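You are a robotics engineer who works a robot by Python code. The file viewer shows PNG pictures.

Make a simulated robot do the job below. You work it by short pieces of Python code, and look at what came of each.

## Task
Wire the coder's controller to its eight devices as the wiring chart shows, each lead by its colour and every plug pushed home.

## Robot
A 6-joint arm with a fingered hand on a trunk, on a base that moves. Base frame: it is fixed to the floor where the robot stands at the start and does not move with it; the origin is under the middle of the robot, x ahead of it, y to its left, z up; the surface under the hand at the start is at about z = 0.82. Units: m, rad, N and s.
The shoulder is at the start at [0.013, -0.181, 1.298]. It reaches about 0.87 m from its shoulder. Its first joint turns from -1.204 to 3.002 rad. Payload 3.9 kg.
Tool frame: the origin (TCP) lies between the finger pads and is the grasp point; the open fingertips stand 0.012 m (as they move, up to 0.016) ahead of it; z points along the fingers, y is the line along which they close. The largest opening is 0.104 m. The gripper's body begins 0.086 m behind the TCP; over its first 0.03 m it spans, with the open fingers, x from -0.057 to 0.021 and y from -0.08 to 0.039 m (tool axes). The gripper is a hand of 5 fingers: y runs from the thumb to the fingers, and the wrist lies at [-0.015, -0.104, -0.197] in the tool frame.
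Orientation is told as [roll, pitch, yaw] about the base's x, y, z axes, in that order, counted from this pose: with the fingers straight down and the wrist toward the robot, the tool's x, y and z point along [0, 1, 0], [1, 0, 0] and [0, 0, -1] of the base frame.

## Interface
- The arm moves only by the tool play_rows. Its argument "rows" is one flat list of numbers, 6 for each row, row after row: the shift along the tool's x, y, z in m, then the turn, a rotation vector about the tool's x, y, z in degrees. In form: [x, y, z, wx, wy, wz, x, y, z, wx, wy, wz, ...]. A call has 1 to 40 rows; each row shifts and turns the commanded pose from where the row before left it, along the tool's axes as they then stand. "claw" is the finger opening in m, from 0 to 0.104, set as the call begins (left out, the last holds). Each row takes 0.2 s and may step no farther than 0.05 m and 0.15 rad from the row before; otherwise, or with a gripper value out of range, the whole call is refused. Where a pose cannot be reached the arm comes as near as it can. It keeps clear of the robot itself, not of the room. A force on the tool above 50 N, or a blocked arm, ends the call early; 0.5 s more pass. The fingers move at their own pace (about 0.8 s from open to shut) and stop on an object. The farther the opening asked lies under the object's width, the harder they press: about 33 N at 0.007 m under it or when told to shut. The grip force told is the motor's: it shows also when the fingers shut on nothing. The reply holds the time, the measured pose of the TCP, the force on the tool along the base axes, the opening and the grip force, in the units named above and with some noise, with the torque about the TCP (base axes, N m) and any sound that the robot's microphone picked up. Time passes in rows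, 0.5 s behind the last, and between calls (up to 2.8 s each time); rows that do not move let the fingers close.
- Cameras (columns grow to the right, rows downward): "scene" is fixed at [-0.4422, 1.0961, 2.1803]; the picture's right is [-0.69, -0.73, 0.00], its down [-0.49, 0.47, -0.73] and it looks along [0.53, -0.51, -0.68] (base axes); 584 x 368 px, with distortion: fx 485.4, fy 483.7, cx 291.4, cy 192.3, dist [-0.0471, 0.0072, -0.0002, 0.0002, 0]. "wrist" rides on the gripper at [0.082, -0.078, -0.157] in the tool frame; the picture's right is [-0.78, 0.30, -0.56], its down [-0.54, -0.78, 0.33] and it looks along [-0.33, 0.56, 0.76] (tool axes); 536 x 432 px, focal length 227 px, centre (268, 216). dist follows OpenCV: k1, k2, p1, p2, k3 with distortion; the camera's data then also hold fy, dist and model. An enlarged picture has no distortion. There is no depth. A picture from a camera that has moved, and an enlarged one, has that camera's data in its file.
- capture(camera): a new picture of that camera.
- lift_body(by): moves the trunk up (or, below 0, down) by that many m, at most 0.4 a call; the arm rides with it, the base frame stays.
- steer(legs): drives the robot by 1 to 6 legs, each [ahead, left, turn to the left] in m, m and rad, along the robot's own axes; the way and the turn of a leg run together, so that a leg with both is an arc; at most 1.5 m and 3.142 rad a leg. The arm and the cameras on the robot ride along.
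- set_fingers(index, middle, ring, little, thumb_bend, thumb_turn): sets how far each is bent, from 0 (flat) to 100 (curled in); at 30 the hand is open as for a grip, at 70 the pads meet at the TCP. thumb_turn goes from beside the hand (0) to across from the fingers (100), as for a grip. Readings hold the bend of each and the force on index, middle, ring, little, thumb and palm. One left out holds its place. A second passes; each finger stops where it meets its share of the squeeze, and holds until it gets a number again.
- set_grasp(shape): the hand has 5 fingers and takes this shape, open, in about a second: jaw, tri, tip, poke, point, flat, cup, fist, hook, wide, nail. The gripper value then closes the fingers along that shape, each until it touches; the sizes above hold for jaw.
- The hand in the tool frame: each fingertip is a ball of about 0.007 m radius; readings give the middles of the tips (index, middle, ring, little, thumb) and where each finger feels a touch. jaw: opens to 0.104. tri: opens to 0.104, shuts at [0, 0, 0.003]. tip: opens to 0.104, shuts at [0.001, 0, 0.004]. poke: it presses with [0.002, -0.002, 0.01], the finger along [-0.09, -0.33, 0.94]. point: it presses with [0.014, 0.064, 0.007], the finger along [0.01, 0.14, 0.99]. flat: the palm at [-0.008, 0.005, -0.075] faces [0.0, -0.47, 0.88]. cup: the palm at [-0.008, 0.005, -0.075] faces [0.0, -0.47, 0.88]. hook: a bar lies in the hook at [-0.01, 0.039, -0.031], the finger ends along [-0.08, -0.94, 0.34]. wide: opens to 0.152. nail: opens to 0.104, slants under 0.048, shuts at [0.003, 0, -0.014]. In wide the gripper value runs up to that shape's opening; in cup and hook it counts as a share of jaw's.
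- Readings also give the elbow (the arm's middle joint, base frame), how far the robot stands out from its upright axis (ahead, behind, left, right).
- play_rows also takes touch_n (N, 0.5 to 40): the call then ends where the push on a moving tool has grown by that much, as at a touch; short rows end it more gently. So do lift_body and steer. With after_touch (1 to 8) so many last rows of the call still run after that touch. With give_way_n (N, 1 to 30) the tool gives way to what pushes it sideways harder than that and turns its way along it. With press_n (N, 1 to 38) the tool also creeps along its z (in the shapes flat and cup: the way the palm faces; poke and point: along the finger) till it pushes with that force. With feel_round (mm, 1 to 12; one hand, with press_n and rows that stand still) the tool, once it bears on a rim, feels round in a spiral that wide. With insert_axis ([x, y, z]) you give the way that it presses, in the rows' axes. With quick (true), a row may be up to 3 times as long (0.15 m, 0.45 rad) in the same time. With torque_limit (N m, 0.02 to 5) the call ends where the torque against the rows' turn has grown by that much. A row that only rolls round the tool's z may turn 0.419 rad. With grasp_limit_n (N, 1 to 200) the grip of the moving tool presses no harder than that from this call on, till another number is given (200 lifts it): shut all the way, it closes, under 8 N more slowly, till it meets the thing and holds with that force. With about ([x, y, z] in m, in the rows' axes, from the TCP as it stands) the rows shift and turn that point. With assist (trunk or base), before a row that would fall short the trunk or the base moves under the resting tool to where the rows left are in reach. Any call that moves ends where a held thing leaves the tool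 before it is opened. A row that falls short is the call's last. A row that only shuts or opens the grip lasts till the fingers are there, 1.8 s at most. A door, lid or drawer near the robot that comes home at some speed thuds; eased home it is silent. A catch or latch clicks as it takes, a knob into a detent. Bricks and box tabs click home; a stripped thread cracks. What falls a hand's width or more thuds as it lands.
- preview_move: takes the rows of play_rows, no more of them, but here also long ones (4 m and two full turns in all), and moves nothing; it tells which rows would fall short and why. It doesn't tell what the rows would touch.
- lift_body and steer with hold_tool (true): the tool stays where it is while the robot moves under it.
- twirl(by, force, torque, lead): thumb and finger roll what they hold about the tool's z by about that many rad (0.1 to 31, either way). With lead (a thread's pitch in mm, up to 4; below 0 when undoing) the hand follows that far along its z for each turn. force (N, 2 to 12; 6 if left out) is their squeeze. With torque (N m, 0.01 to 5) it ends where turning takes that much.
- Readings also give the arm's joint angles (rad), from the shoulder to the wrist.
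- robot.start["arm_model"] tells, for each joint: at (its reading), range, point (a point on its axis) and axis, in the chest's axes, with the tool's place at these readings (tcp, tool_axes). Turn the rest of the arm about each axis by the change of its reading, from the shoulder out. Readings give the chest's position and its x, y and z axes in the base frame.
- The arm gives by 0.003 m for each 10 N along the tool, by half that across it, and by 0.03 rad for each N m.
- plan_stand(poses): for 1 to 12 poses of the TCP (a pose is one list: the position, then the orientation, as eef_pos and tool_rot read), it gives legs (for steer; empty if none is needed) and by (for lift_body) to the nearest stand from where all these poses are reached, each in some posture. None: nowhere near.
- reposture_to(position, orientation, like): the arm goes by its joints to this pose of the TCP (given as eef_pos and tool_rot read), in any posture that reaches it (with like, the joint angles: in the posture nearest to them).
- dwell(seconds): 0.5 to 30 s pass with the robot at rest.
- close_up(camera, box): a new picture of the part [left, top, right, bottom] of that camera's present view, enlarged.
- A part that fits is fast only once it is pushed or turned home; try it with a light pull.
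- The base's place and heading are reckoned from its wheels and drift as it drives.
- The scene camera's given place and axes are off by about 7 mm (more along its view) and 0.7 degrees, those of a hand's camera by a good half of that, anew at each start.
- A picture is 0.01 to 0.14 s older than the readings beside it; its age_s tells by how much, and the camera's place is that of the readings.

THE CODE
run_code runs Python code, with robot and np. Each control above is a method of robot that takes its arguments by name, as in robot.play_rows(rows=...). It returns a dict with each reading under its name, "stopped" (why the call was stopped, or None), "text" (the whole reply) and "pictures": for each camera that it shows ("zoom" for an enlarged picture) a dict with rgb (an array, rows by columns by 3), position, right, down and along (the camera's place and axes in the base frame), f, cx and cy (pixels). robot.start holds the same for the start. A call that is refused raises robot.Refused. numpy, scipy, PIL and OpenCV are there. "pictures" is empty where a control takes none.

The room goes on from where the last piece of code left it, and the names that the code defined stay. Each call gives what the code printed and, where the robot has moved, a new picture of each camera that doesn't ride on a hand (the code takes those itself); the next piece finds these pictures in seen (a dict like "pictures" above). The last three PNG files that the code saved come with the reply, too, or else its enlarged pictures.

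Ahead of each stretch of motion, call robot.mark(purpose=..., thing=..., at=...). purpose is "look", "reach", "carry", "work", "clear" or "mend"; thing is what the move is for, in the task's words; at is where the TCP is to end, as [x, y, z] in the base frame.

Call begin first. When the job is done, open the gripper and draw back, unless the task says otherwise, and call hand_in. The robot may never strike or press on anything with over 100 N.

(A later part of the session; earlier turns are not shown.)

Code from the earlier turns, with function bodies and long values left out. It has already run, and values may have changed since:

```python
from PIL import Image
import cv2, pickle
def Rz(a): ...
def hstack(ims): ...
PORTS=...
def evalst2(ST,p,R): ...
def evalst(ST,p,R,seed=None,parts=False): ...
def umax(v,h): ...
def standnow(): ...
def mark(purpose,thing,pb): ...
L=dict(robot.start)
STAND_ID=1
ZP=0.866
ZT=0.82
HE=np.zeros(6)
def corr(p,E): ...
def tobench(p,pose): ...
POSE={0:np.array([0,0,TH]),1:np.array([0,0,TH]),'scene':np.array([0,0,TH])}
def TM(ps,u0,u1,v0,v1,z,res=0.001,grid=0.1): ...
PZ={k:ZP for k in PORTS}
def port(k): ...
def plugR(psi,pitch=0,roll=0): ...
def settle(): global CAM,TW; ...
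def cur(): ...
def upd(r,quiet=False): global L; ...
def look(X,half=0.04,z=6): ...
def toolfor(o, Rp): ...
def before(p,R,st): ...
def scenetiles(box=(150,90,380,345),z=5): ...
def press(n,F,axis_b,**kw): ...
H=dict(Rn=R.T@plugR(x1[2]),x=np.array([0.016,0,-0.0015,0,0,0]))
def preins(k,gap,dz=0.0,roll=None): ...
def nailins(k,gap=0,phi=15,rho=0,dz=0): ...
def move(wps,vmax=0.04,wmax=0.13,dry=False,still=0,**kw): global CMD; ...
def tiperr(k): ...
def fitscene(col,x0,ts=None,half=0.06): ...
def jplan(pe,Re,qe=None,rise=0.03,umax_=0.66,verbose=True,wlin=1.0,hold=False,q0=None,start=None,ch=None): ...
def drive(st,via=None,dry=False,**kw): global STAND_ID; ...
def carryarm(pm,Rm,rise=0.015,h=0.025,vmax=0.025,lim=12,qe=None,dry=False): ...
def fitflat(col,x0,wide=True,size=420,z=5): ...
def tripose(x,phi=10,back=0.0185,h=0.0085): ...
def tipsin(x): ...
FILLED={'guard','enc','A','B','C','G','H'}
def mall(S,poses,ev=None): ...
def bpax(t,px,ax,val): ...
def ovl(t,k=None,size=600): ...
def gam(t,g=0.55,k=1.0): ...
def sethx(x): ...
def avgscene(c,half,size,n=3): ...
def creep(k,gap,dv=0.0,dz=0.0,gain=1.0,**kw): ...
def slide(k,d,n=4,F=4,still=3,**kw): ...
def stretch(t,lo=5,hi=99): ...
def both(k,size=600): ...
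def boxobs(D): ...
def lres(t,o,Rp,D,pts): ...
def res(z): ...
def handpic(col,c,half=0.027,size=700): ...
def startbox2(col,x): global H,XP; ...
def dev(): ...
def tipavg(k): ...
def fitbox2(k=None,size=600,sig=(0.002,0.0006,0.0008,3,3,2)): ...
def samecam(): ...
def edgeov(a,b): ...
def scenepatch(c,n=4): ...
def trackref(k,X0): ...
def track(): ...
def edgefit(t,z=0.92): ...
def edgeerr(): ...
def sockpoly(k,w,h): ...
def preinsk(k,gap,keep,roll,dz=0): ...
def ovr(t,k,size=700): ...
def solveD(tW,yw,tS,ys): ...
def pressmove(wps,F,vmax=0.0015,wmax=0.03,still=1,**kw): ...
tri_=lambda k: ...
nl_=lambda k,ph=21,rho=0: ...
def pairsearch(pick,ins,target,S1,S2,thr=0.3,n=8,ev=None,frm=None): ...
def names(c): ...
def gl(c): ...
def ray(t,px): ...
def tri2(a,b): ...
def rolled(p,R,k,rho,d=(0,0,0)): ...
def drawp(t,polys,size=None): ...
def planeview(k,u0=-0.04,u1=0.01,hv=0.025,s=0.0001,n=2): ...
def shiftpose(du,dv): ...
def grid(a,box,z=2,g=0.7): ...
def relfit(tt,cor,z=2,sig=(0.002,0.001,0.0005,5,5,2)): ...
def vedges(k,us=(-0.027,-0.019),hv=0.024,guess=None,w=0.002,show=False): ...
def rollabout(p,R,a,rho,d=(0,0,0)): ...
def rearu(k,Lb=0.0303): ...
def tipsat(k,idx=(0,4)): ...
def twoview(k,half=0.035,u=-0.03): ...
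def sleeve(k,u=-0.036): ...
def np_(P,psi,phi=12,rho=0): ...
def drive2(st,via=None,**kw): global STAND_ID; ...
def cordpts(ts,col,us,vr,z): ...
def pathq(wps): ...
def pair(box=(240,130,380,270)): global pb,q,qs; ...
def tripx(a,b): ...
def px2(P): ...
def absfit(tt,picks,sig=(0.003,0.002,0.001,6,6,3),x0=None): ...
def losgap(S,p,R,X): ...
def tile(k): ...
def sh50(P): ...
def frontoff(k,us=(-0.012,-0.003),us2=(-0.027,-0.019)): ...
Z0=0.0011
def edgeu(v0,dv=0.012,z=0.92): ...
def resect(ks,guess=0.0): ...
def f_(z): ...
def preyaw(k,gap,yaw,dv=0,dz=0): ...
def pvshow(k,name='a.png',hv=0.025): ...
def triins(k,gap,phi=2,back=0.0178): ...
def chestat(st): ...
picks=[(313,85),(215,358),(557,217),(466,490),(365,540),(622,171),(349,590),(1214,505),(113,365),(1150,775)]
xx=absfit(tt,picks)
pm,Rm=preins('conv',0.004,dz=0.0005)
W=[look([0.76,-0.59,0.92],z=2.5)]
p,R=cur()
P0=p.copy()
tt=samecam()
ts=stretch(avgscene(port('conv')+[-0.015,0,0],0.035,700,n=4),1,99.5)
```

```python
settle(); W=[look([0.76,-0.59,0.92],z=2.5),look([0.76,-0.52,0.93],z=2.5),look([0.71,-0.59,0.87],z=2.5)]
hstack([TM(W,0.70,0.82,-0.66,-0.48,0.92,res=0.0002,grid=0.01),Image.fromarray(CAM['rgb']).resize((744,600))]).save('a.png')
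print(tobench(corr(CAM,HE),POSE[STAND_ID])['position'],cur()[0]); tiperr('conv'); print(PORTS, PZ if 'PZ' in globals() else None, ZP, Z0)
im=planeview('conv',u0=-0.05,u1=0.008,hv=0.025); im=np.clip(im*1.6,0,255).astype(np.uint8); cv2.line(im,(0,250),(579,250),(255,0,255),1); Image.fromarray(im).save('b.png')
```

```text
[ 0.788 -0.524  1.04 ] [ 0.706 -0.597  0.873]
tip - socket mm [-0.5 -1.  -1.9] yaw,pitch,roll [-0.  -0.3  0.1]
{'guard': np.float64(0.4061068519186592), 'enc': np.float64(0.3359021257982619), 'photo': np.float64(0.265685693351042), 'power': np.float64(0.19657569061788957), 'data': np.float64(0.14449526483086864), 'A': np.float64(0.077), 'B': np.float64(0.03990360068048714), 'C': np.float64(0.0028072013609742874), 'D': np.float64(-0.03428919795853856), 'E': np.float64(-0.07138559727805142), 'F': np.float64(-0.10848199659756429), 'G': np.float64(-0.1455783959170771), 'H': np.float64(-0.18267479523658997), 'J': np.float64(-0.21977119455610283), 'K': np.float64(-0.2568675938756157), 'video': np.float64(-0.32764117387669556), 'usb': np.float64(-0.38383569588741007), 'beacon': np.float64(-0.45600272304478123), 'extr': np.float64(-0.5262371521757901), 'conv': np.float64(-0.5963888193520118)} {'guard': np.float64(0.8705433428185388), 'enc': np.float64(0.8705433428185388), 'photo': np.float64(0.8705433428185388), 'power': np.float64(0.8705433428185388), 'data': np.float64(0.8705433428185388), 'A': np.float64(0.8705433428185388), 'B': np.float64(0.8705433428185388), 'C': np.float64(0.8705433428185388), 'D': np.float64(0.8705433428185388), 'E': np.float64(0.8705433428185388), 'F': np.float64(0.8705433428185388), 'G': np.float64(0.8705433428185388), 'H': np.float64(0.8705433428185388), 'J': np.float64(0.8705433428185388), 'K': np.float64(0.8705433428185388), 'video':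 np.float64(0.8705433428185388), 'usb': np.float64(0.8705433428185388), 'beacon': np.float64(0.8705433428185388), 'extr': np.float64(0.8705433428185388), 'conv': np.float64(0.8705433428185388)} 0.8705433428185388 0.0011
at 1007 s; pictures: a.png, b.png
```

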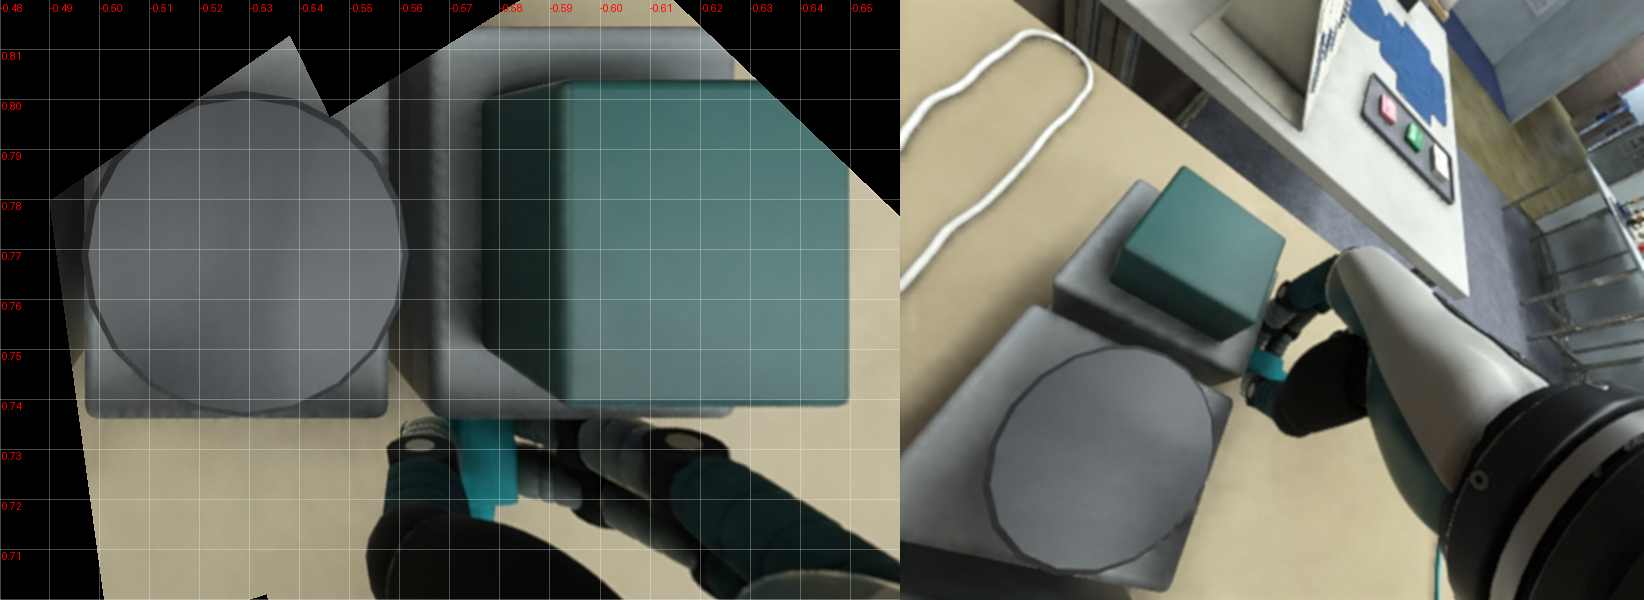

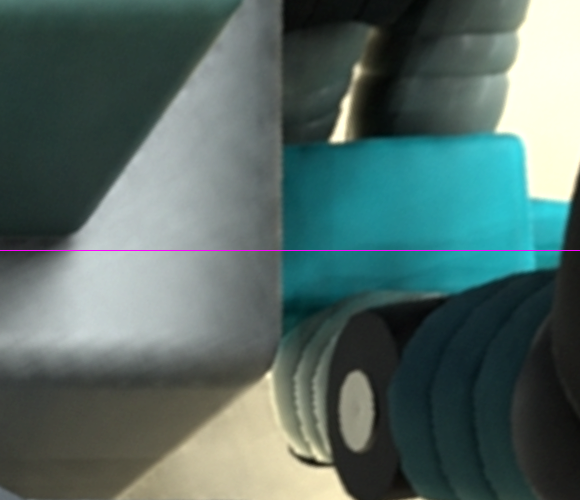

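```python
x2=np.array(H['x']); x2[1]+=0.0005; x2[3]+=2.8; x2[4]-=0.3; sethx(x2); shiftpose(0,-0.0011); e=tiperr('conv')
p,R=cur(); P0=p.copy(); tip=port('conv')+e
Rr=Rz(np.radians(-2.6)); R_=Rr@R; pr_=tip+Rr@(p-tip)+[0,-0.002,0.0009]
r=move([(p+[-0.0015,0,0],R),(pr_+[-0.0015,0,0],R_),(pr_+[0.0,0,0],R_)],vmax=0.0015,wmax=0.02)
r=move([(cur()[0]+[0.005,0,0],cur()[1])],vmax=0.0015,touch_n=4)
tiperr('conv'); print((cur()[0]-P0)*1000)
tt=samecam(); 
ts=stretch(avgscene(port('conv')+[-0.015,0,0],0.035,700,n=4),1,99.5)
hstack([ovl(ts,'conv',700),Image.fromarray(edgeov(H['ref']['rgb'],gam(tt,0.6)['rgb']))]).save('a.png')
im=planeview('conv',u0=-0.05,u1=0.008,hv=0.025); im=np.clip(im*1.6,0,255).astype(np.uint8); cv2.line(im,(0,250),(579,250),(255,0,255),1); Image.fromarray(im).save('b.png')
```

```text
tip - socket mm [-0.6  1.9 -2. ] yaw,pitch,roll [ 2.8 -0.6  0.2]
t 1008.6 stop None tcp [ 706.7 -596.1  876. ] rd-cam [ 1.3 -2.5  0.4] F [-1.   0.8  0.4] w 0.0105 g 20.4 ff 8.6 18.8
    ['touch: [[0.0089, 0.0074, 0.004], [-0.0075, 0.0073, 0.0026], -, -, [0.0013, -0.0102, 0.0032]]']
    miss mm [0.4 0.8 1.7] deg [0.18 0.16 0.06] margin 0.51
t 1010.1 stop None tcp [ 712.2 -595.8  876.5] rd-cam [-0.4 -4.1 -0.3] F [-4.9  1.8 -0.1] w 0.011 g 20.6 ff 8.8 19.8
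    ['touch: [[0.0091, 0.0051, 0.0039], [-0.0113, 0.0066, 0.003], -, -, [-0.0013, -0.0095, 0.0032]]']
    miss mm [0.4 0.3 0.5] deg [0.07 0.1  0.07] margin 0.52
tip - socket mm [5.3 1.2 0.9] yaw,pitch,roll [ 0.3 -0.8  0.4]
[5.796 0.462 3.077]
at 1010 s; pictures: scene, a.png, b.png
```

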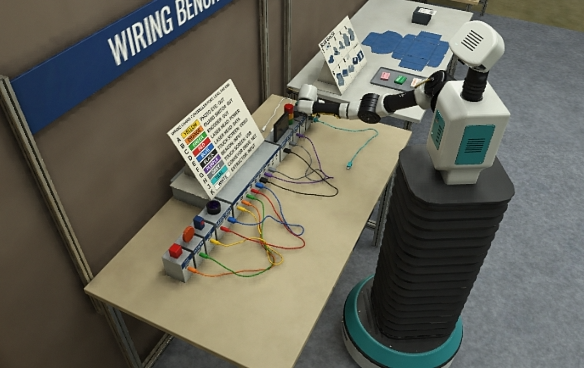

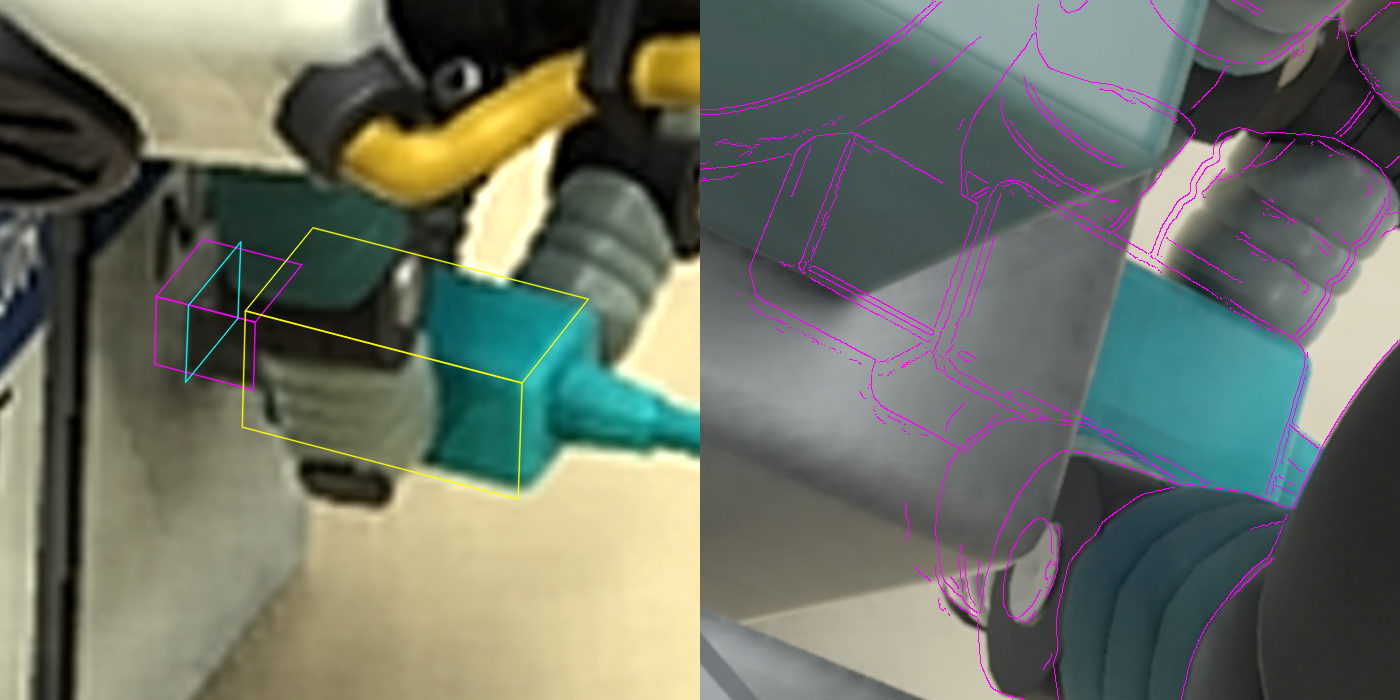

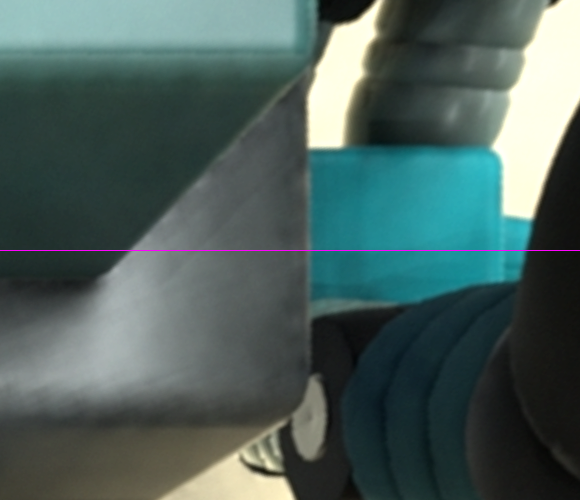

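```python
p,R=cur()
r=move([(p+[0.0042,0.0003,0.0],R)],vmax=0.002,touch_n=7,still=2)
tiperr('conv'); print((cur()[0]-P0)*1000)
ts=stretch(avgscene(port('conv')+[-0.015,0,0],0.035,700,n=4),1,99.5)
ovl(ts,'conv',700).save('a.png')
```

```text
t 1011.5 stop None tcp [ 715.4 -596.2  874.8] rd-cam [ 0.3 -2.8  0.6] F [-6.9  1.4  0.2] w 0.0109 g 20.0 ff 8.9 20.0
    ['mean force: [-6.81, -0.79, 0.73]', 'touch: [[0.0087, 0.0065, 0.0039], [-0.0114, 0.0083, 0.0029], -, -, [-0.0011, -0.0097, 0.0028]]']
    miss mm [-1.  -0.7 -1.7] deg [ 0.04  0.11 -0.09] margin 0.46
tip - socket mm [ 8.5  0.8 -0.8] yaw,pitch,roll [ 0.2 -1.   0.5]
[9.014 0.07  1.388]
at 1012 s; pictures: scene, a.png
```

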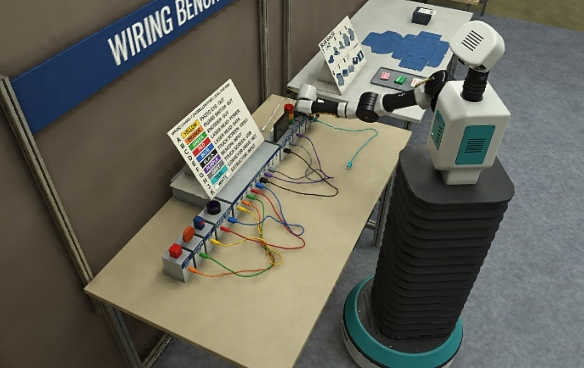

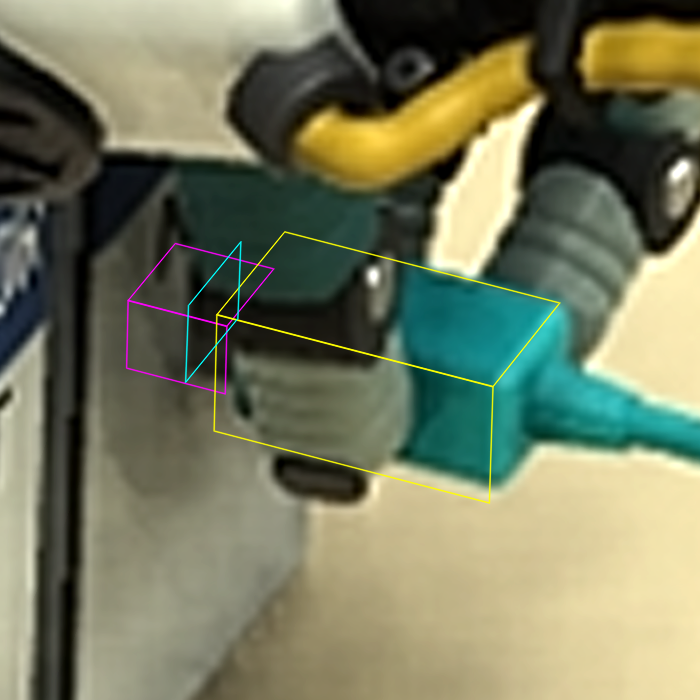

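```python
p,R=cur()
mark('clear','teal plug in conveyor NET',p+[-0.015,0,0.03])
move([(p+[-0.0012,0,0],R)],vmax=0.002)
upd(robot.play_rows(rows=[0.]*12,claw=0.018))
p,R=cur(); pn,Rn=nailins('conv',0.0052+0.0225,18,0)
move([(p+[-0.001,0,0.016],R,0.012),(np.array([pn[0],pn[1],p[2]+0.028]),Rn,0.02)],wmax=0.09)
pvshow('conv')
mark('reach','teal plug in conveyor NET',pn)
upd(robot.set_grasp(shape='nail'))
pvshow('conv','b.png')
```

```text
t 1012.4 stop None tcp [ 713.3 -595.8  875.8] rd-cam [ 0.5 -2.1 -0.3] F [-4.6  1.5 -0.4] w 0.0104 g 20.3 ff 8.6 19.4
    ['touch: [[0.0094, 0.0064, 0.004], [-0.0094, 0.0071, 0.0025], -, -, [0.0001, -0.0103, 0.0032]]']
    miss mm [-0.9  0.4  1. ] deg [-0.08  0.05 -0.06] margin 0.45
t 1014.1 stop None tcp [ 714.5 -596.8  876. ] rd-cam [ 1.5 -1.2 -0.5] F [ 0.1  0.1 -0.2] w 0.0186 g 0.1 ff 0.1 0.2
    ['mean force: [-1.63, 0.22, 0.16]']
t 1016.5 stop None tcp [ 691.7 -596.8  902.6] rd-cam [ 0.5 -2.8  1.1] F [-0.7 -0.4  0.1] w 0.0184 g 0.0 ff 0.0 0.0
    miss mm [-0.3 -1.  -1.4] deg [-0.08 -0.26 -0.07] margin 0.45
cam-port [-0.016  0.076  0.214] tcp-port [-0.043 -0.     0.032]
t 1017.4 stop None tcp [ 691.8 -596.5  902.8] rd-cam [ 0.5 -2.8  1. ] F [-0.4 -0.3 -0.3] w 0.0919 g 0.0 ff 0.0 0.0
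cam-port [-0.016  0.076  0.214] tcp-port [-0.043 -0.     0.032]
at 1018 s; pictures: scene, a.png, b.png
```

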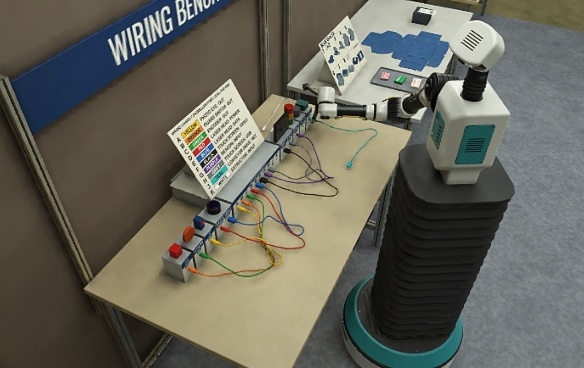

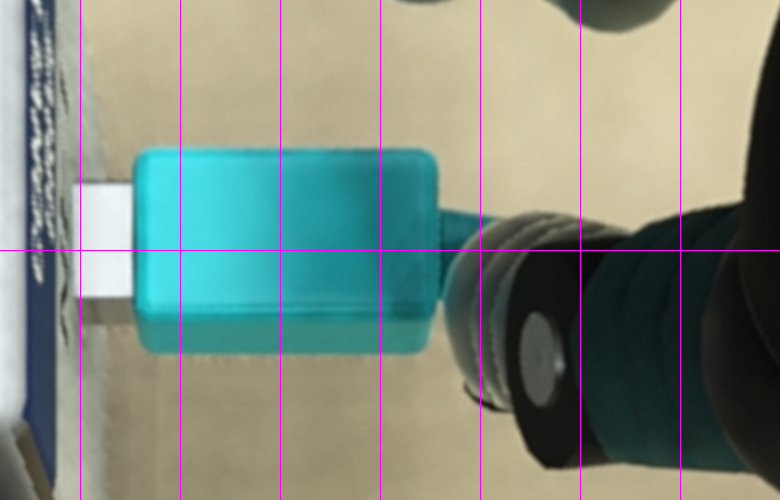

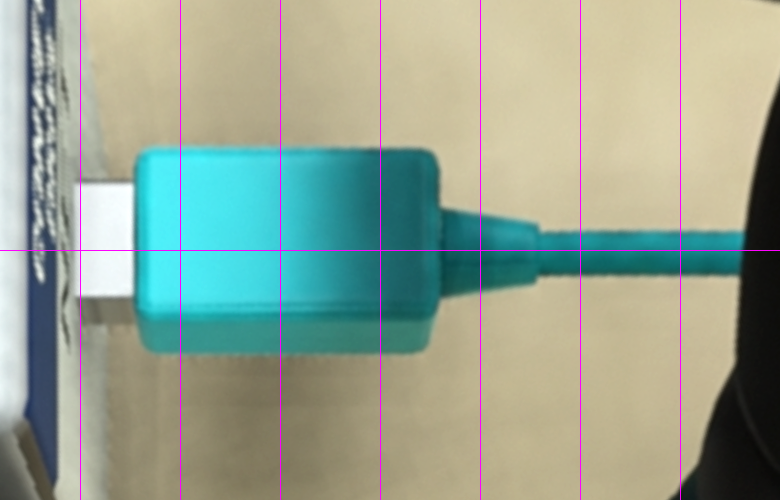

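```python
pn,Rn=nailins('conv',0.0052+0.0235,18,0); pn=pn+[0,-0.0008,0]
move([(pn+[0,0,0.032],Rn,0.005),(pn+[0,0,0.015],Rn,0.008)],claw=0.0125,wmax=0.05)
def tipsp(k):
    p,R=cur(); T=[p+R@np.array(L['fingertips'][i]) for i in (0,4)]; T=((np.array(T)-port(k))*1000).round(1); print('   tips',T.tolist()); return T
tipsp('conv'); p,R=cur()
r=move([(np.array([pn[0],pn[1],pn[2]-0.0005]),R)],vmax=0.005,touch_n=3.5); T=tipsp('conv')
pvshow('conv')
```

```text
t 1021.7 stop None tcp [ 692.6 -595.9  872.4] rd-cam [-1.1 -2.   0.9] F [ 0.4 -0.3  0.1] w 0.0147 g 6.1 ff 0.0 0.0
    miss mm [1.7 0.7 0.5] deg [-0.08 -0.14 -0.17] margin 0.51
   tips [[-44.3, -11.7, 17.1], [-44.6, 16.5, 17.5]]
t 1023.0 stop None tcp [ 690.  -596.8  856.4] rd-cam [ 0.7 -1.1  0.8] F [ 0.3  0.7 -0.4] w 0.0116 g 0.0 ff 0.0 0.0
    miss mm [-0.9 -0.2  0.1] deg [-0.03 -0.18  0.08] margin 0.59
   tips [[-46.2, -13.7, -1.9], [-46.4, 14.0, 1.4]]
cam-port [-0.018  0.076  0.168] tcp-port [-0.045 -0.    -0.014]
at 1023 s; pictures: scene, a.png
```

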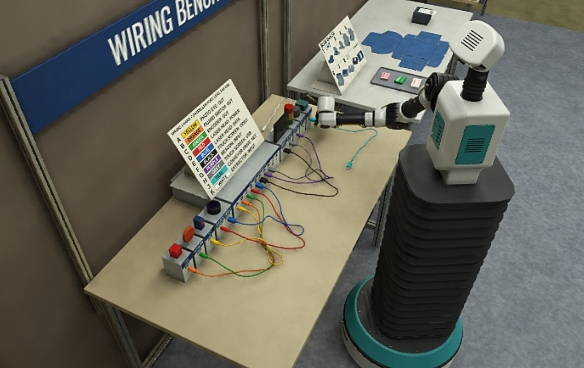

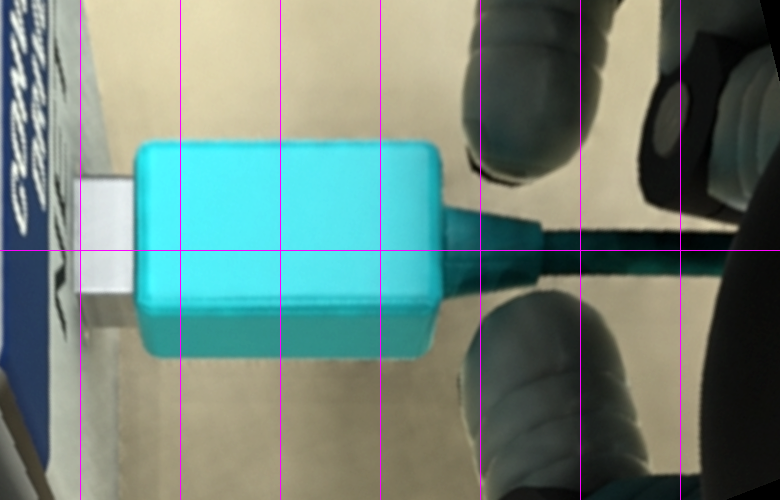

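```python
p,R=cur(); mark('work','teal plug in conveyor NET',p+[0.008,0,0])
move([(p+[0.0012,0.0,0],R)],vmax=0.0005,claw=0.0,grasp_limit_n=10); tipsp('conv')
p0=cur()[0]
def pushrows(dvz,n,still,F,**kw):
    p,R=cur(); d=R.T@np.array([0,dvz[0],dvz[1]]); rows=list(np.tile(np.r_[d/n,0,0,0],n))+[0.]*6*still
    return upd(robot.play_rows(rows=[float(x) for x in rows],press_n=F,insert_axis=[float(q) for q in R.T@np.array([1.,0,0])],**kw))
r=pushrows((0.0005,0.0006),3,1,13,claw=0.0,grasp_limit_n=24); d=cur()[0]-p0; print((d*1000).round(1))
if abs(d[2])<0.004:
    r=pushrows((0.0007,0.0012),4,4,26); d=cur()[0]-p0; print((d*1000).round(1))
pvshow('conv')
```

```text
t 1024.9 stop None tcp [ 691.1 -596.4  856.7] rd-cam [ 1.7 -2.7  1.1] F [-2.3 -0.1  0.3] w 0.0005 g 9.9 ff 8.3 6.9
    ['touch: [[0.0035, 0.001, -0.0129], -, -, -, [0.0029, -0.0049, -0.0134]]']
    miss mm [-0.1  0.4  0.3] deg [ 0.06  0.03 -0.06] margin 0.63
   tips [[-43.9, -5.1, -0.0], [-46.7, 10.7, 1.3]]
t 1026.0 stop None tcp [ 691.9 -596.5  857.3] rd-cam [ 0.7 -4.5 -0.4] F [-10.4  -2.2   0.5] w 0.0003 g 23.7 ff 20.3 18.6
    ['touch: [[0.0043, 0.002, -0.0125], -, -, -, [0.0026, -0.0051, -0.0135]]']
[ 0.8 -0.1  0.5]
t 1027.8 stop None tcp [ 697.3 -597.1  855.4] rd-cam [ 3.3 -3.4  1.5] F [-27.1   1.4   0.5] w 0.0003 g 24.4 ff 32.4 20.5
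    ['mean force: [-23.04, -9.3, 0.08]', 'touch: [[0.0063, 0.0005, -0.0098], -, -, -, [0.0004, -0.0055, -0.0141]]', 'heard: snap']
[ 6.2 -0.7 -1.4]
cam-port [-0.009  0.075  0.167] tcp-port [-0.038 -0.001 -0.015]
at 1028 s; pictures: scene, a.png
```

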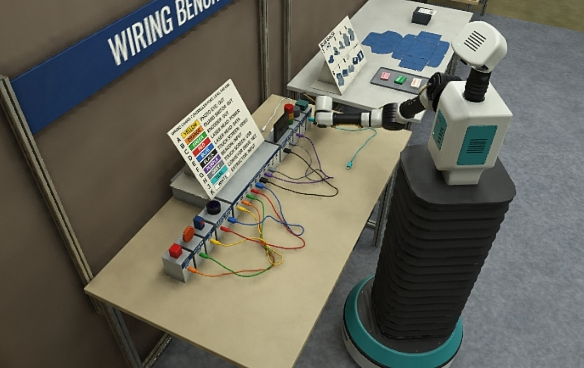

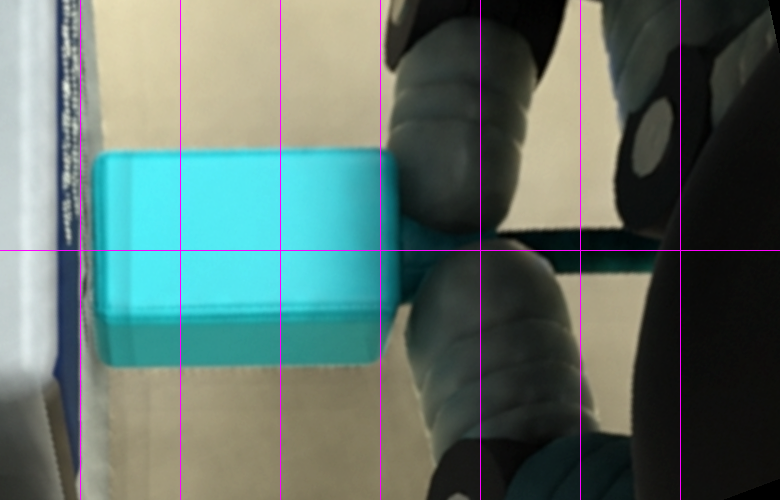

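```python
r=press(9,3,[-1,0,0]); print(((cur()[0]-p0)*1000).round(1))
pvshow('conv','b.png')
p,R=cur(); mark('clear','teal lead at conveyor NET',p+[-0.02,0,0.06])
upd(robot.play_rows(rows=[0.]*6,claw=0.011))
p,R=cur()
move([(p+[-0.002,0,0.02],R,0.012),(p+[-0.02,0,0.065],R,0.03)])
pvshow('conv'); FILLED.add('conv')
SN=scenetiles(box=(250,90,400,220),z=6)
TM(SN,0.27,1.04,-0.82,-0.15,ZT+0.004,res=0.0008).save('c.png')
```

```text
t 1029.8 stop None tcp [ 694.1 -596.4  859.7] rd-cam [ 1.7 -1.  -0.6] F [ 2.9 -0.8 -1.1] w 0.0002 g 24.0 ff 19.6 17.3
    ['mean force: [0.07, -1.43, -1.51]', 'touch: [[0.0052, 0.0014, -0.0116], -, -, -, [0.0036, -0.004, -0.012]]']
[3. 0. 3.]
cam-port [-0.014  0.076  0.171] tcp-port [-0.041  0.    -0.011]
t 1031.8 stop None tcp [ 694.  -596.8  859.5] rd-cam [ 1.7 -0.9 -0.6] F [ 0.1 -0.6  0.1] w 0.0117 g 0.0 ff 0.1 0.0
    ['mean force: [1.0, -0.06, -0.26]']
t 1033.2 stop None tcp [ 671.7 -593.6  923.1] rd-cam [ 1.9 -2.7  0.2] F [ 1.1 -0.5  0.7] w 0.0117 g 0.1 ff 0.0 0.0
    miss mm [-2.2  3.2 -1.3] deg [ 0.08 -0.05  0.01] margin 0.43
cam-port [-0.036  0.078  0.235] tcp-port [-0.063  0.003  0.053]
at 1033 s; pictures: scene, b.png, a.png, c.png
```

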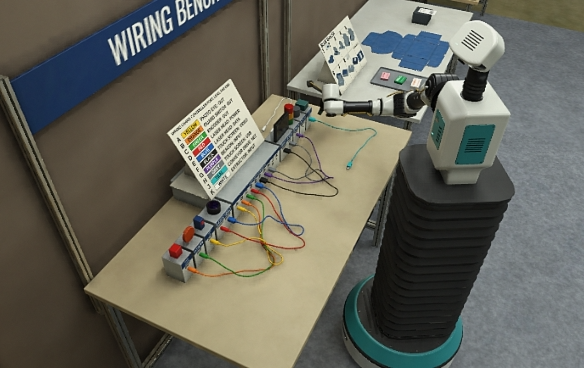

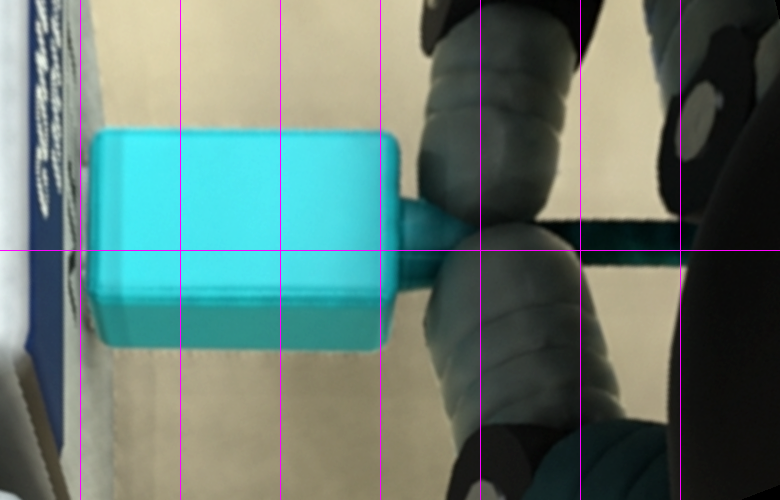

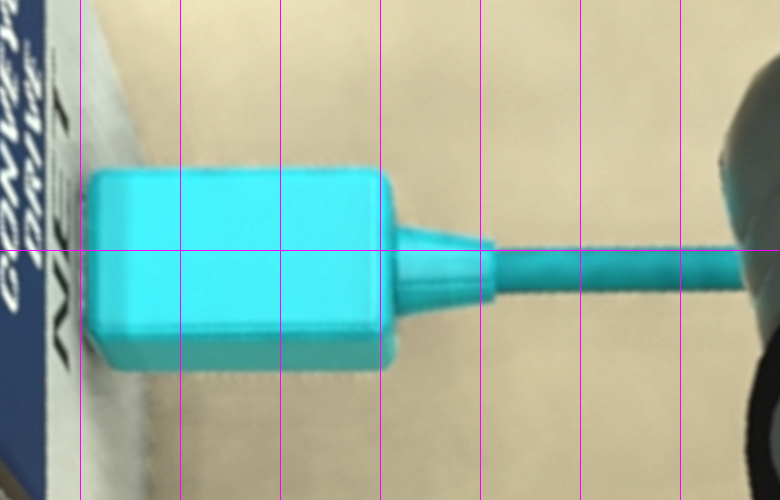

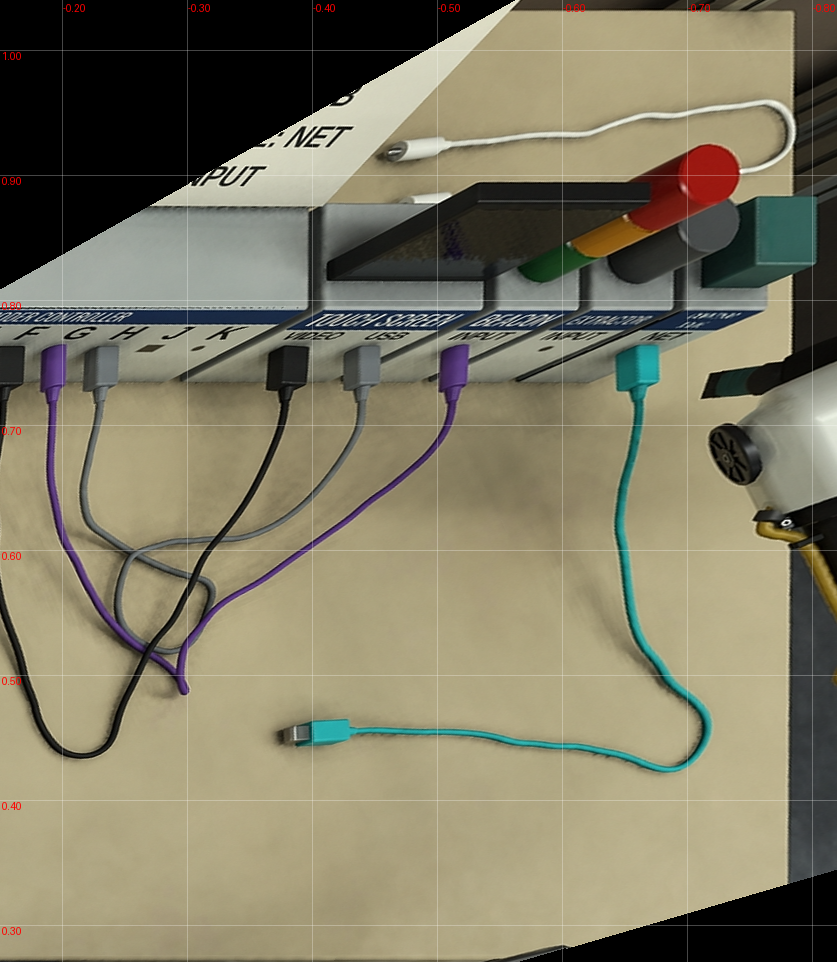

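```python
xT2,o2=fitscene('teal',[0.453,-0.387,92]); o2.resize((480,480)).save('a.png')
S=np.array([[umax(v,h)-du,v,h,l] for h in (10,15,20,25,30,35,40,45) for v in np.arange(-0.24,0.2,0.02) for du in (0,0.02) for l in (0.02,-0.02)])
pk=tripose(xT2,2,0.017); pk=[pk,(pk[0]+[0,0,0.04],pk[1])]
ins=[triins('J',0.004),triins('J',0.05),(triins('J',0.02)[0]+[0,0,0.03],triins('J',0.02)[1]),nailins('J',0.0215,18)]
m1=mall(S,pk,evalst2); m2=mall(S,ins,evalst2)
o=np.argsort(-np.minimum(m1,m2))[:14]
for i in o: print(S[i].round(3),m1[i].round(2),m2[i].round(2))
print('here',standnow(),mall([standnow()],pk,evalst2))
o=np.argsort(-m2)[:8]
for i in o: print(S[i].round(3),m1[i].round(2),m2[i].round(2))
```

```text
teal [ 452.3 -388.9] 93.2 87 0.18
[ 0.062 -0.24  10.     0.02 ] -0.25 -1.0
[ 0.062 -0.24  10.    -0.02 ] -0.25 -1.0
[ 0.042 -0.24  10.     0.02 ] -0.22 -1.0
[ 0.042 -0.24  10.    -0.02 ] -0.22 -1.0
[ 0.062 -0.22  10.     0.02 ] -0.09 -1.0
[ 0.062 -0.22  10.    -0.02 ] -0.07 -1.0
[ 0.042 -0.22  10.     0.02 ] -0.08 -1.0
[ 0.042 -0.22  10.    -0.02 ] -0.05 -1.0
[ 0.062 -0.2   10.     0.02 ] 0.06 -1.0
[ 0.062 -0.2   10.    -0.02 ] 0.12 -1.0
[ 0.042 -0.2   10.     0.02 ] 0.07 -1.0
[ 0.042 -0.2   10.    -0.02 ] 0.13 -1.0
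[ 0.062 -0.18  10.     0.02 ] 0.22 -1.0
[ 0.062 -0.18  10.    -0.02 ] 0.21 -1.0
here [ 0.04  -0.211 28.85   0.02 ] [0.154]
[ 0.045  0.16  30.     0.02 ] -1.0 0.36
[ 0.043  0.16  35.     0.02 ] -1.0 0.35
[ 0.045  0.14  30.     0.02 ] -1.0 0.34
[ 0.048  0.12  25.     0.02 ] -1.0 0.34
[ 0.043  0.18  35.     0.02 ] -1.0 0.33
[ 0.041  0.14  40.     0.02 ] -1.0 0.33
[ 0.051  0.16  20.    -0.02 ] -1.0 0.33
[ 0.021  0.12  40.     0.02 ] -1.0 0.33
at 1033 s; pictures: a.png
```

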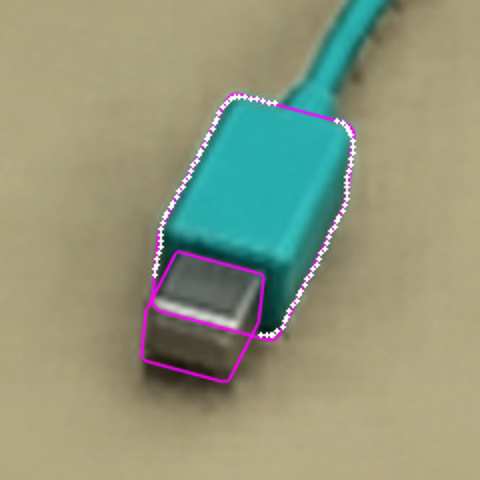

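```python
s=standnow(); m,Q_,W_=evalst2([s],*pk[0]); al,Q_,W_=evalst([s],*pk[0],seed=Q_,parts=True); print(al.round(2),Q_.round(2))
for h in (20,25,30,35,40):
    vs=np.arange(-0.06,0.19,0.02); S_=np.array([[umax(v,h),v,h,0.02] for v in vs]); print(h,mall(S_,ins,evalst2).round(2))
print(vs.round(2))
wp=jplan(pk[0][0]+[0,0,0.045],pk[0][1],rise=0.01); move(wp,dry=True)
```

```text
[[0.45 1.04 0.39 2.81 1.11 1.97 1.05 0.49 0.76]] [[-0.7   0.64  0.    2.12 -0.05 -0.89  1.03]]
20 [0.08 0.13 0.16 0.19 0.22 0.24 0.25 0.24 0.23 0.21 0.17 0.12 0.04]
25 [0.16 0.19 0.22 0.26 0.27 0.28 0.29 0.31 0.33 0.34 0.31 0.27 0.21]
30 [0.19 0.19 0.2  0.21 0.22 0.23 0.24 0.26 0.29 0.31 0.34 0.36 0.31]
35 [0.14 0.14 0.15 0.16 0.17 0.19 0.21 0.23 0.26 0.28 0.32 0.35 0.33]
40 [0.08 0.09 0.1  0.12 0.13 0.16 0.18 0.21 0.25 0.29 0.33 0.32 0.28]
[-0.06 -0.04 -0.02  0.    0.02  0.04  0.06  0.08  0.1   0.12  0.14  0.16  0.18]
jplan qe [-0.82  0.87  2.26 -0.06 -0.96  1.28] min sv 0.029 flips 0 elbow 1.09 col 0.24 max tilt 18
[[0.672, -0.594, 0.923], [0.635, -0.562, 0.92], [0.599, -0.531, 0.917], [0.564, -0.5, 0.91], [0.525, -0.467, 0.9], [0.491, -0.437, 0.89], [0.453, -0.406, 0.878]]
path n 15 margin 0.26 err 0.0000 elbow z 1.094 maxdq 0.12 qend [-0.82  0.87  2.26 -0.06 -0.96  1.28]
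every row is in reach
at 1033 s; pictures: scene
```

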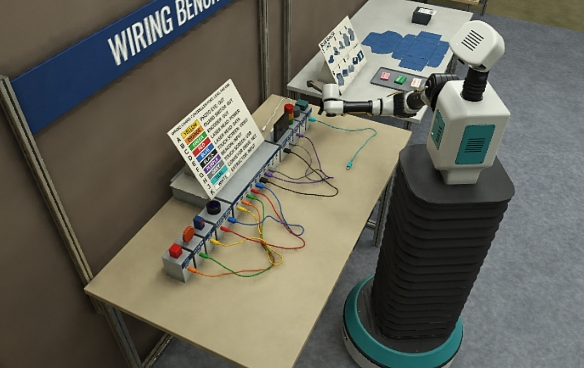

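```python
mark('reach','teal lead, second plug',pk[0][0])
upd(robot.set_grasp(shape='tri'))
wp=jplan(pk[0][0]+[0,0,0.026],pk[0][1],rise=0.02); move(wp,claw=0.027)
x,ov=fitflat('teal',xT2,size=600); ov.save('a.png'); tipsin(x)
```

```text
t 1034.1 stop None tcp [ 671.9 -593.9  922.9] rd-cam [ 1.9 -2.6  0.1] F [-0.2 -0.5  0.2] w 0.0993 g 0.0 ff 0.0 0.1
jplan qe [-0.76  0.73  2.21 -0.06 -0.95  1.13] min sv 0.042 flips 0 elbow 1.09 col 0.24 max tilt 18
[[0.672, -0.594, 0.923], [0.636, -0.562, 0.922], [0.599, -0.531, 0.919], [0.563, -0.499, 0.91], [0.526, -0.468, 0.897], [0.49, -0.437, 0.879], [0.453, -0.406, 0.859]]
t 1038.3 stop None tcp [ 454.  -409.3  857.9] rd-cam [-0.5 -0.1  1.4] F [-0.8 -1.2  0.1] w 0.0278 g 0.2 ff 0.1 0.0
    miss mm [ 0.7 -3.7 -0.8] deg [-0.22 -0.18  0.13] margin 0.31
flat fit [ 453.4 -389.6   92.8] n 101 good 62 rms 0.17 7
   tips [array([-10.8, -20.4,  33. ]), array([-28.5, -21. ,  32.7]), array([-20. ,  21. ,  33.8])] [0.1, 0.0, 0.0, 0.0, 0.0, 0.0]
at 1038 s; pictures: scene, a.png
```

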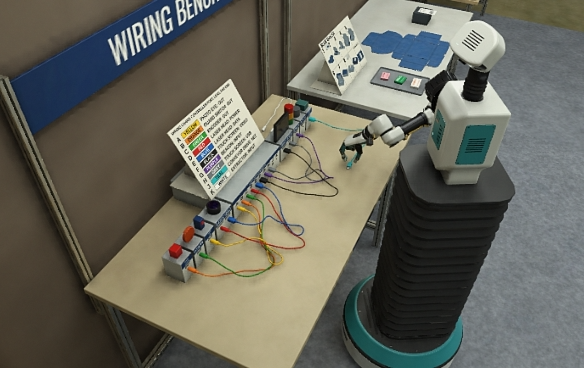

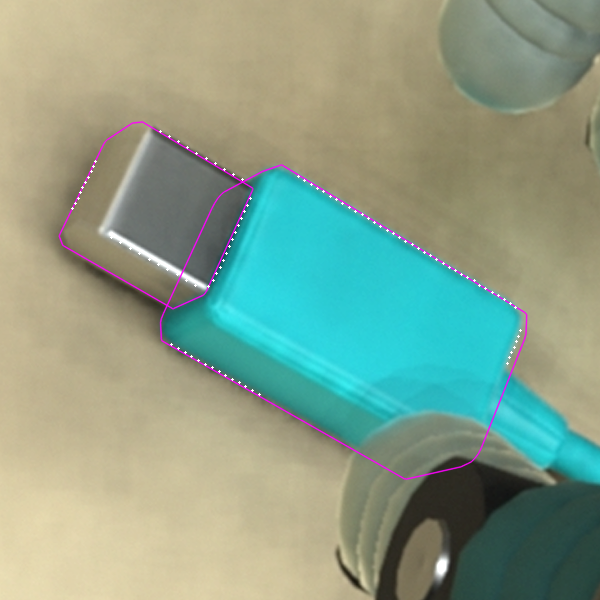

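```python
xT2=x.copy(); pp,Rp_=tripose(xT2,2,0.0172)
move([(pp+[0,0,0.001],Rp_)],vmax=0.008,touch_n=4); tipsin(xT2)
r=press(3,3,[0,0,-1]); tipsin(xT2)
x,ov=fitflat('teal',xT2,wide=False,size=600); ov.save('a.png'); tipsin(x)
```

```text
t 1039.8 stop None tcp [ 455.  -405.4  834.4] rd-cam [-0.1 -0.6 -0.3] F [-0.   0.7  0. ] w 0.0278 g 0.1 ff 0.0 0.0
    miss mm [0.8 1.1 0.7] deg [-0.11 -0.16  0.05] margin 0.33
   tips [array([ -7.2, -21.6,   9.5]), array([-24.9, -22. ,   9.2]), array([-16. ,  19.9,  10.3])] [0.0, 0.0, 0.0, 0.1, 0.0, 0.0]
t 1040.8 stop None tcp [ 454.5 -406.2  832.7] rd-cam [ 0.7 -0.3 -1.5] F [0.7 0.3 2.9] w 0.0279 g 0.1 ff 0.0 1.3
    ['mean force: [0.18, -0.06, 0.8]', 'touch: [-, [-0.0132, 0.0184, 0.0121], -, -, [0.0041, -0.0232, 0.0128]]']
   tips [array([ -7.9, -21.1,   7.8]), array([-25.6, -21.5,   7.5]), array([-16.7,  20.4,   8.5])] [0.0, 1.4, 0.0, 0.0, 1.3, 0.1]
flat fit [ 453.1 -389.5   93. ] n 105 good 95 rms 0.11 7
   tips [array([ -8.1, -21.3,   7.8]), array([-25.8, -21.7,   7.5]), array([-16.7,  20.2,   8.5])] [0.0, 1.4, 0.0, 0.0, 1.3, 0.1]
at 1041 s; pictures: scene, a.png
```

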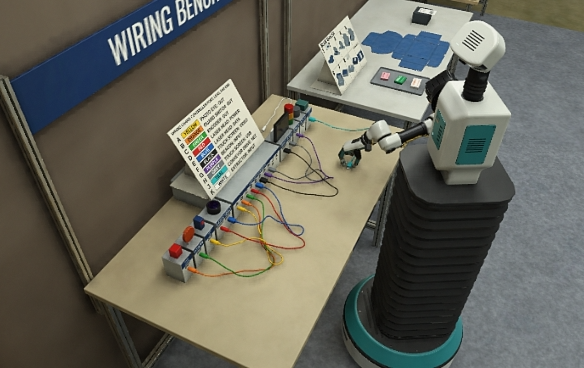

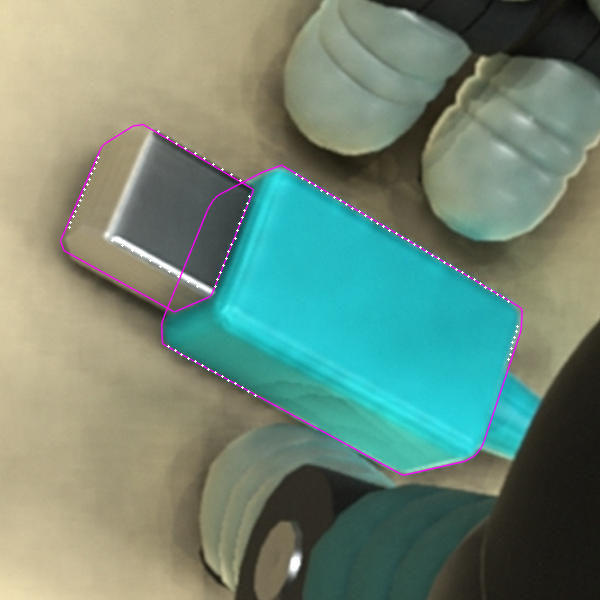

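```python
xT2=x.copy()
r=press(5,2,[0,0,-1],claw=0.0,grasp_limit_n=20); tipsin(xT2)
x,ov=fitflat('teal',xT2,wide=False,size=600); tipsin(x)
ov2=startbox2('teal',x); hstack([ov,ov2]).save('a.png')
stJ=[0.048,0.08,25,0.02]
pa,Ra=toolfor([0.61,PORTS['J']-0.005,0.907],plugR(12)); pm,Rm=before(pa,Ra,stJ); print(pa,pm)
carryarm(pm,Rm,rise=0.01,h=0.03,lim=20,dry=True)
print(mall([stJ],[(pa,Ra)]+ins,evalst2))
```

```text
t 1042.3 stop None tcp [ 454.4 -406.2  832.7] rd-cam [ 0.6 -0.3 -1.5] F [ 0.3 -0.2  0.1] w 0.0115 g 20.1 ff 9.2 17.9
    ['mean force: [-0.12, -0.08, 2.39]', 'touch: [[0.0084, 0.0064, 0.0039], [-0.0086, 0.0078, 0.0033], -, -, [0.0, -0.0102, 0.0037]]']
   tips [array([ -8.5, -11.4,   8.3]), array([-25.6, -12.2,   9. ]), array([-16.4,  15.2,   9.5])] [9.2, 8.6, 0.0, 0.0, 17.9, 0.0]
flat fit [ 453.4 -389.7   92.5] n 67 good 42 rms 0.15 6
   tips [array([ -8.2, -11.2,   8.3]), array([-25.3, -12.1,   9. ]), array([-16.3,  15.4,   9.5])] [9.2, 8.6, 0.0, 0.0, 17.9, 0.0]
{'tipfar': (-0.01, 10), 'tipnear': (-0.69, 10), 'tipfront': (-0.01, 14), 'front': (-0.53, 13), 'rear': (-0.27, 7), 'near': (0.03, 12)}
in hand mm [16.5 -1.9 -2.1]
[ 0.594 -0.228  0.912] [ 0.606 -0.482  0.912]
jplan qe [ 0.09  0.56  1.68 -0.1  -1.86  1.7 ] min sv 0.045 flips 0 elbow 1.04 col 0.18 max tilt 2
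[[0.454, -0.406, 0.863], [0.48, -0.419, 0.876], [0.505, -0.431, 0.888], [0.53, -0.444, 0.897], [0.555, -0.457, 0.904], [0.58, -0.469, 0.909], [0.606, -0.482, 0.912]]
path n 16 margin 0.15 err 0.0000 elbow z 1.039 maxdq 0.11 qend [ 0.09  0.56  1.68 -0.1  -1.86  1.7 ]
every row is in reach
[0.149]
at 1042 s; pictures: scene, a.png
```

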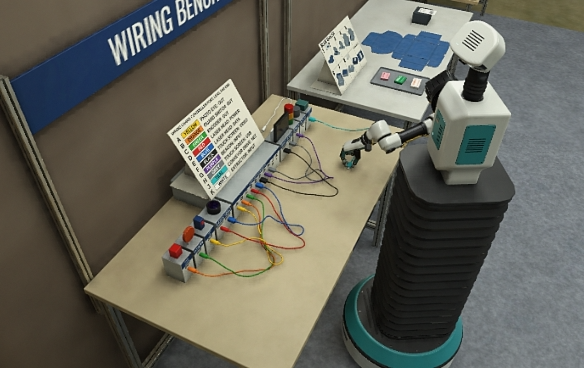

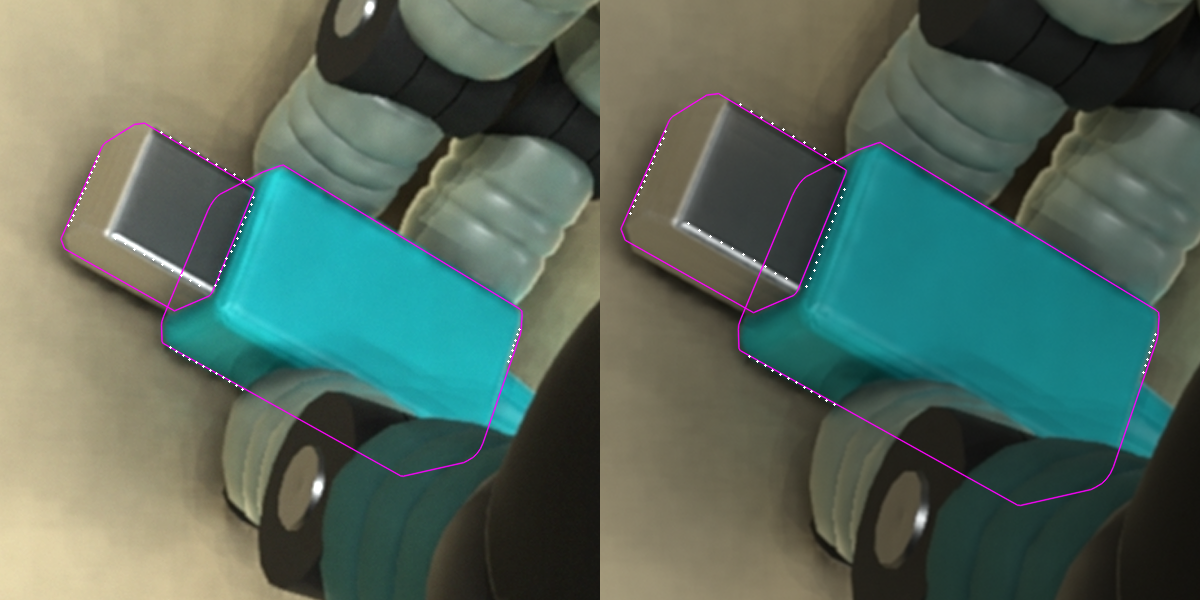

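```python
mark('carry','teal plug to controller socket J',preins('J',0.03)[0])
carryarm(pm,Rm,rise=0.01,h=0.03,lim=20)
drive(stJ)
tt=samecam(); hstack([Image.fromarray(edgeov(H['ref']['rgb'],tt['rgb'])),Image.fromarray(CAM['rgb']).resize((868,700))]).save('a.png')
```

```text
jplan qe [ 0.09  0.56  1.68 -0.1  -1.86  1.7 ] min sv 0.045 flips 0 elbow 1.04 col 0.18 max tilt 2
[[0.454, -0.406, 0.863], [0.48, -0.419, 0.876], [0.505, -0.431, 0.888], [0.53, -0.444, 0.897], [0.555, -0.457, 0.904], [0.58, -0.469, 0.909], [0.606, -0.482, 0.912]]
t 1046.7 stop None tcp [ 605.3 -480.2  910.2] rd-cam [ 1.5 -2.6 -1. ] F [-0.   0.8  0.3] w 0.0102 g 19.8 ff 9.7 18.5
    ['touch: [[0.0088, 0.0068, 0.0037], [-0.0088, 0.0067, 0.0031], -, -, [0.0005, -0.0097, 0.0038]]']
    miss mm [-0.3  1.8 -1.9] deg [0.33 0.41 0.12] margin 0.15
   drive clearance 0.025 tcp u 0.594..0.605 end [ 0.594 -0.227  0.91 ]
t 1049.5 stop None tcp [ 592.3 -235.7  910.6] rd-cam [ 1.2  0.5 -1. ] F [ 0.9  0.3 -0.3] w 0.0102 g 20.1 ff 9.8 18.9
    ['touch: [[0.0094, 0.0075, 0.0035], [-0.0089, 0.0071, 0.0025], -, -, [0.0009, -0.0095, 0.0032]]']
   stand [ 0.053  0.083 24.839  0.02 ]
at 1050 s; pictures: scene, a.png
```

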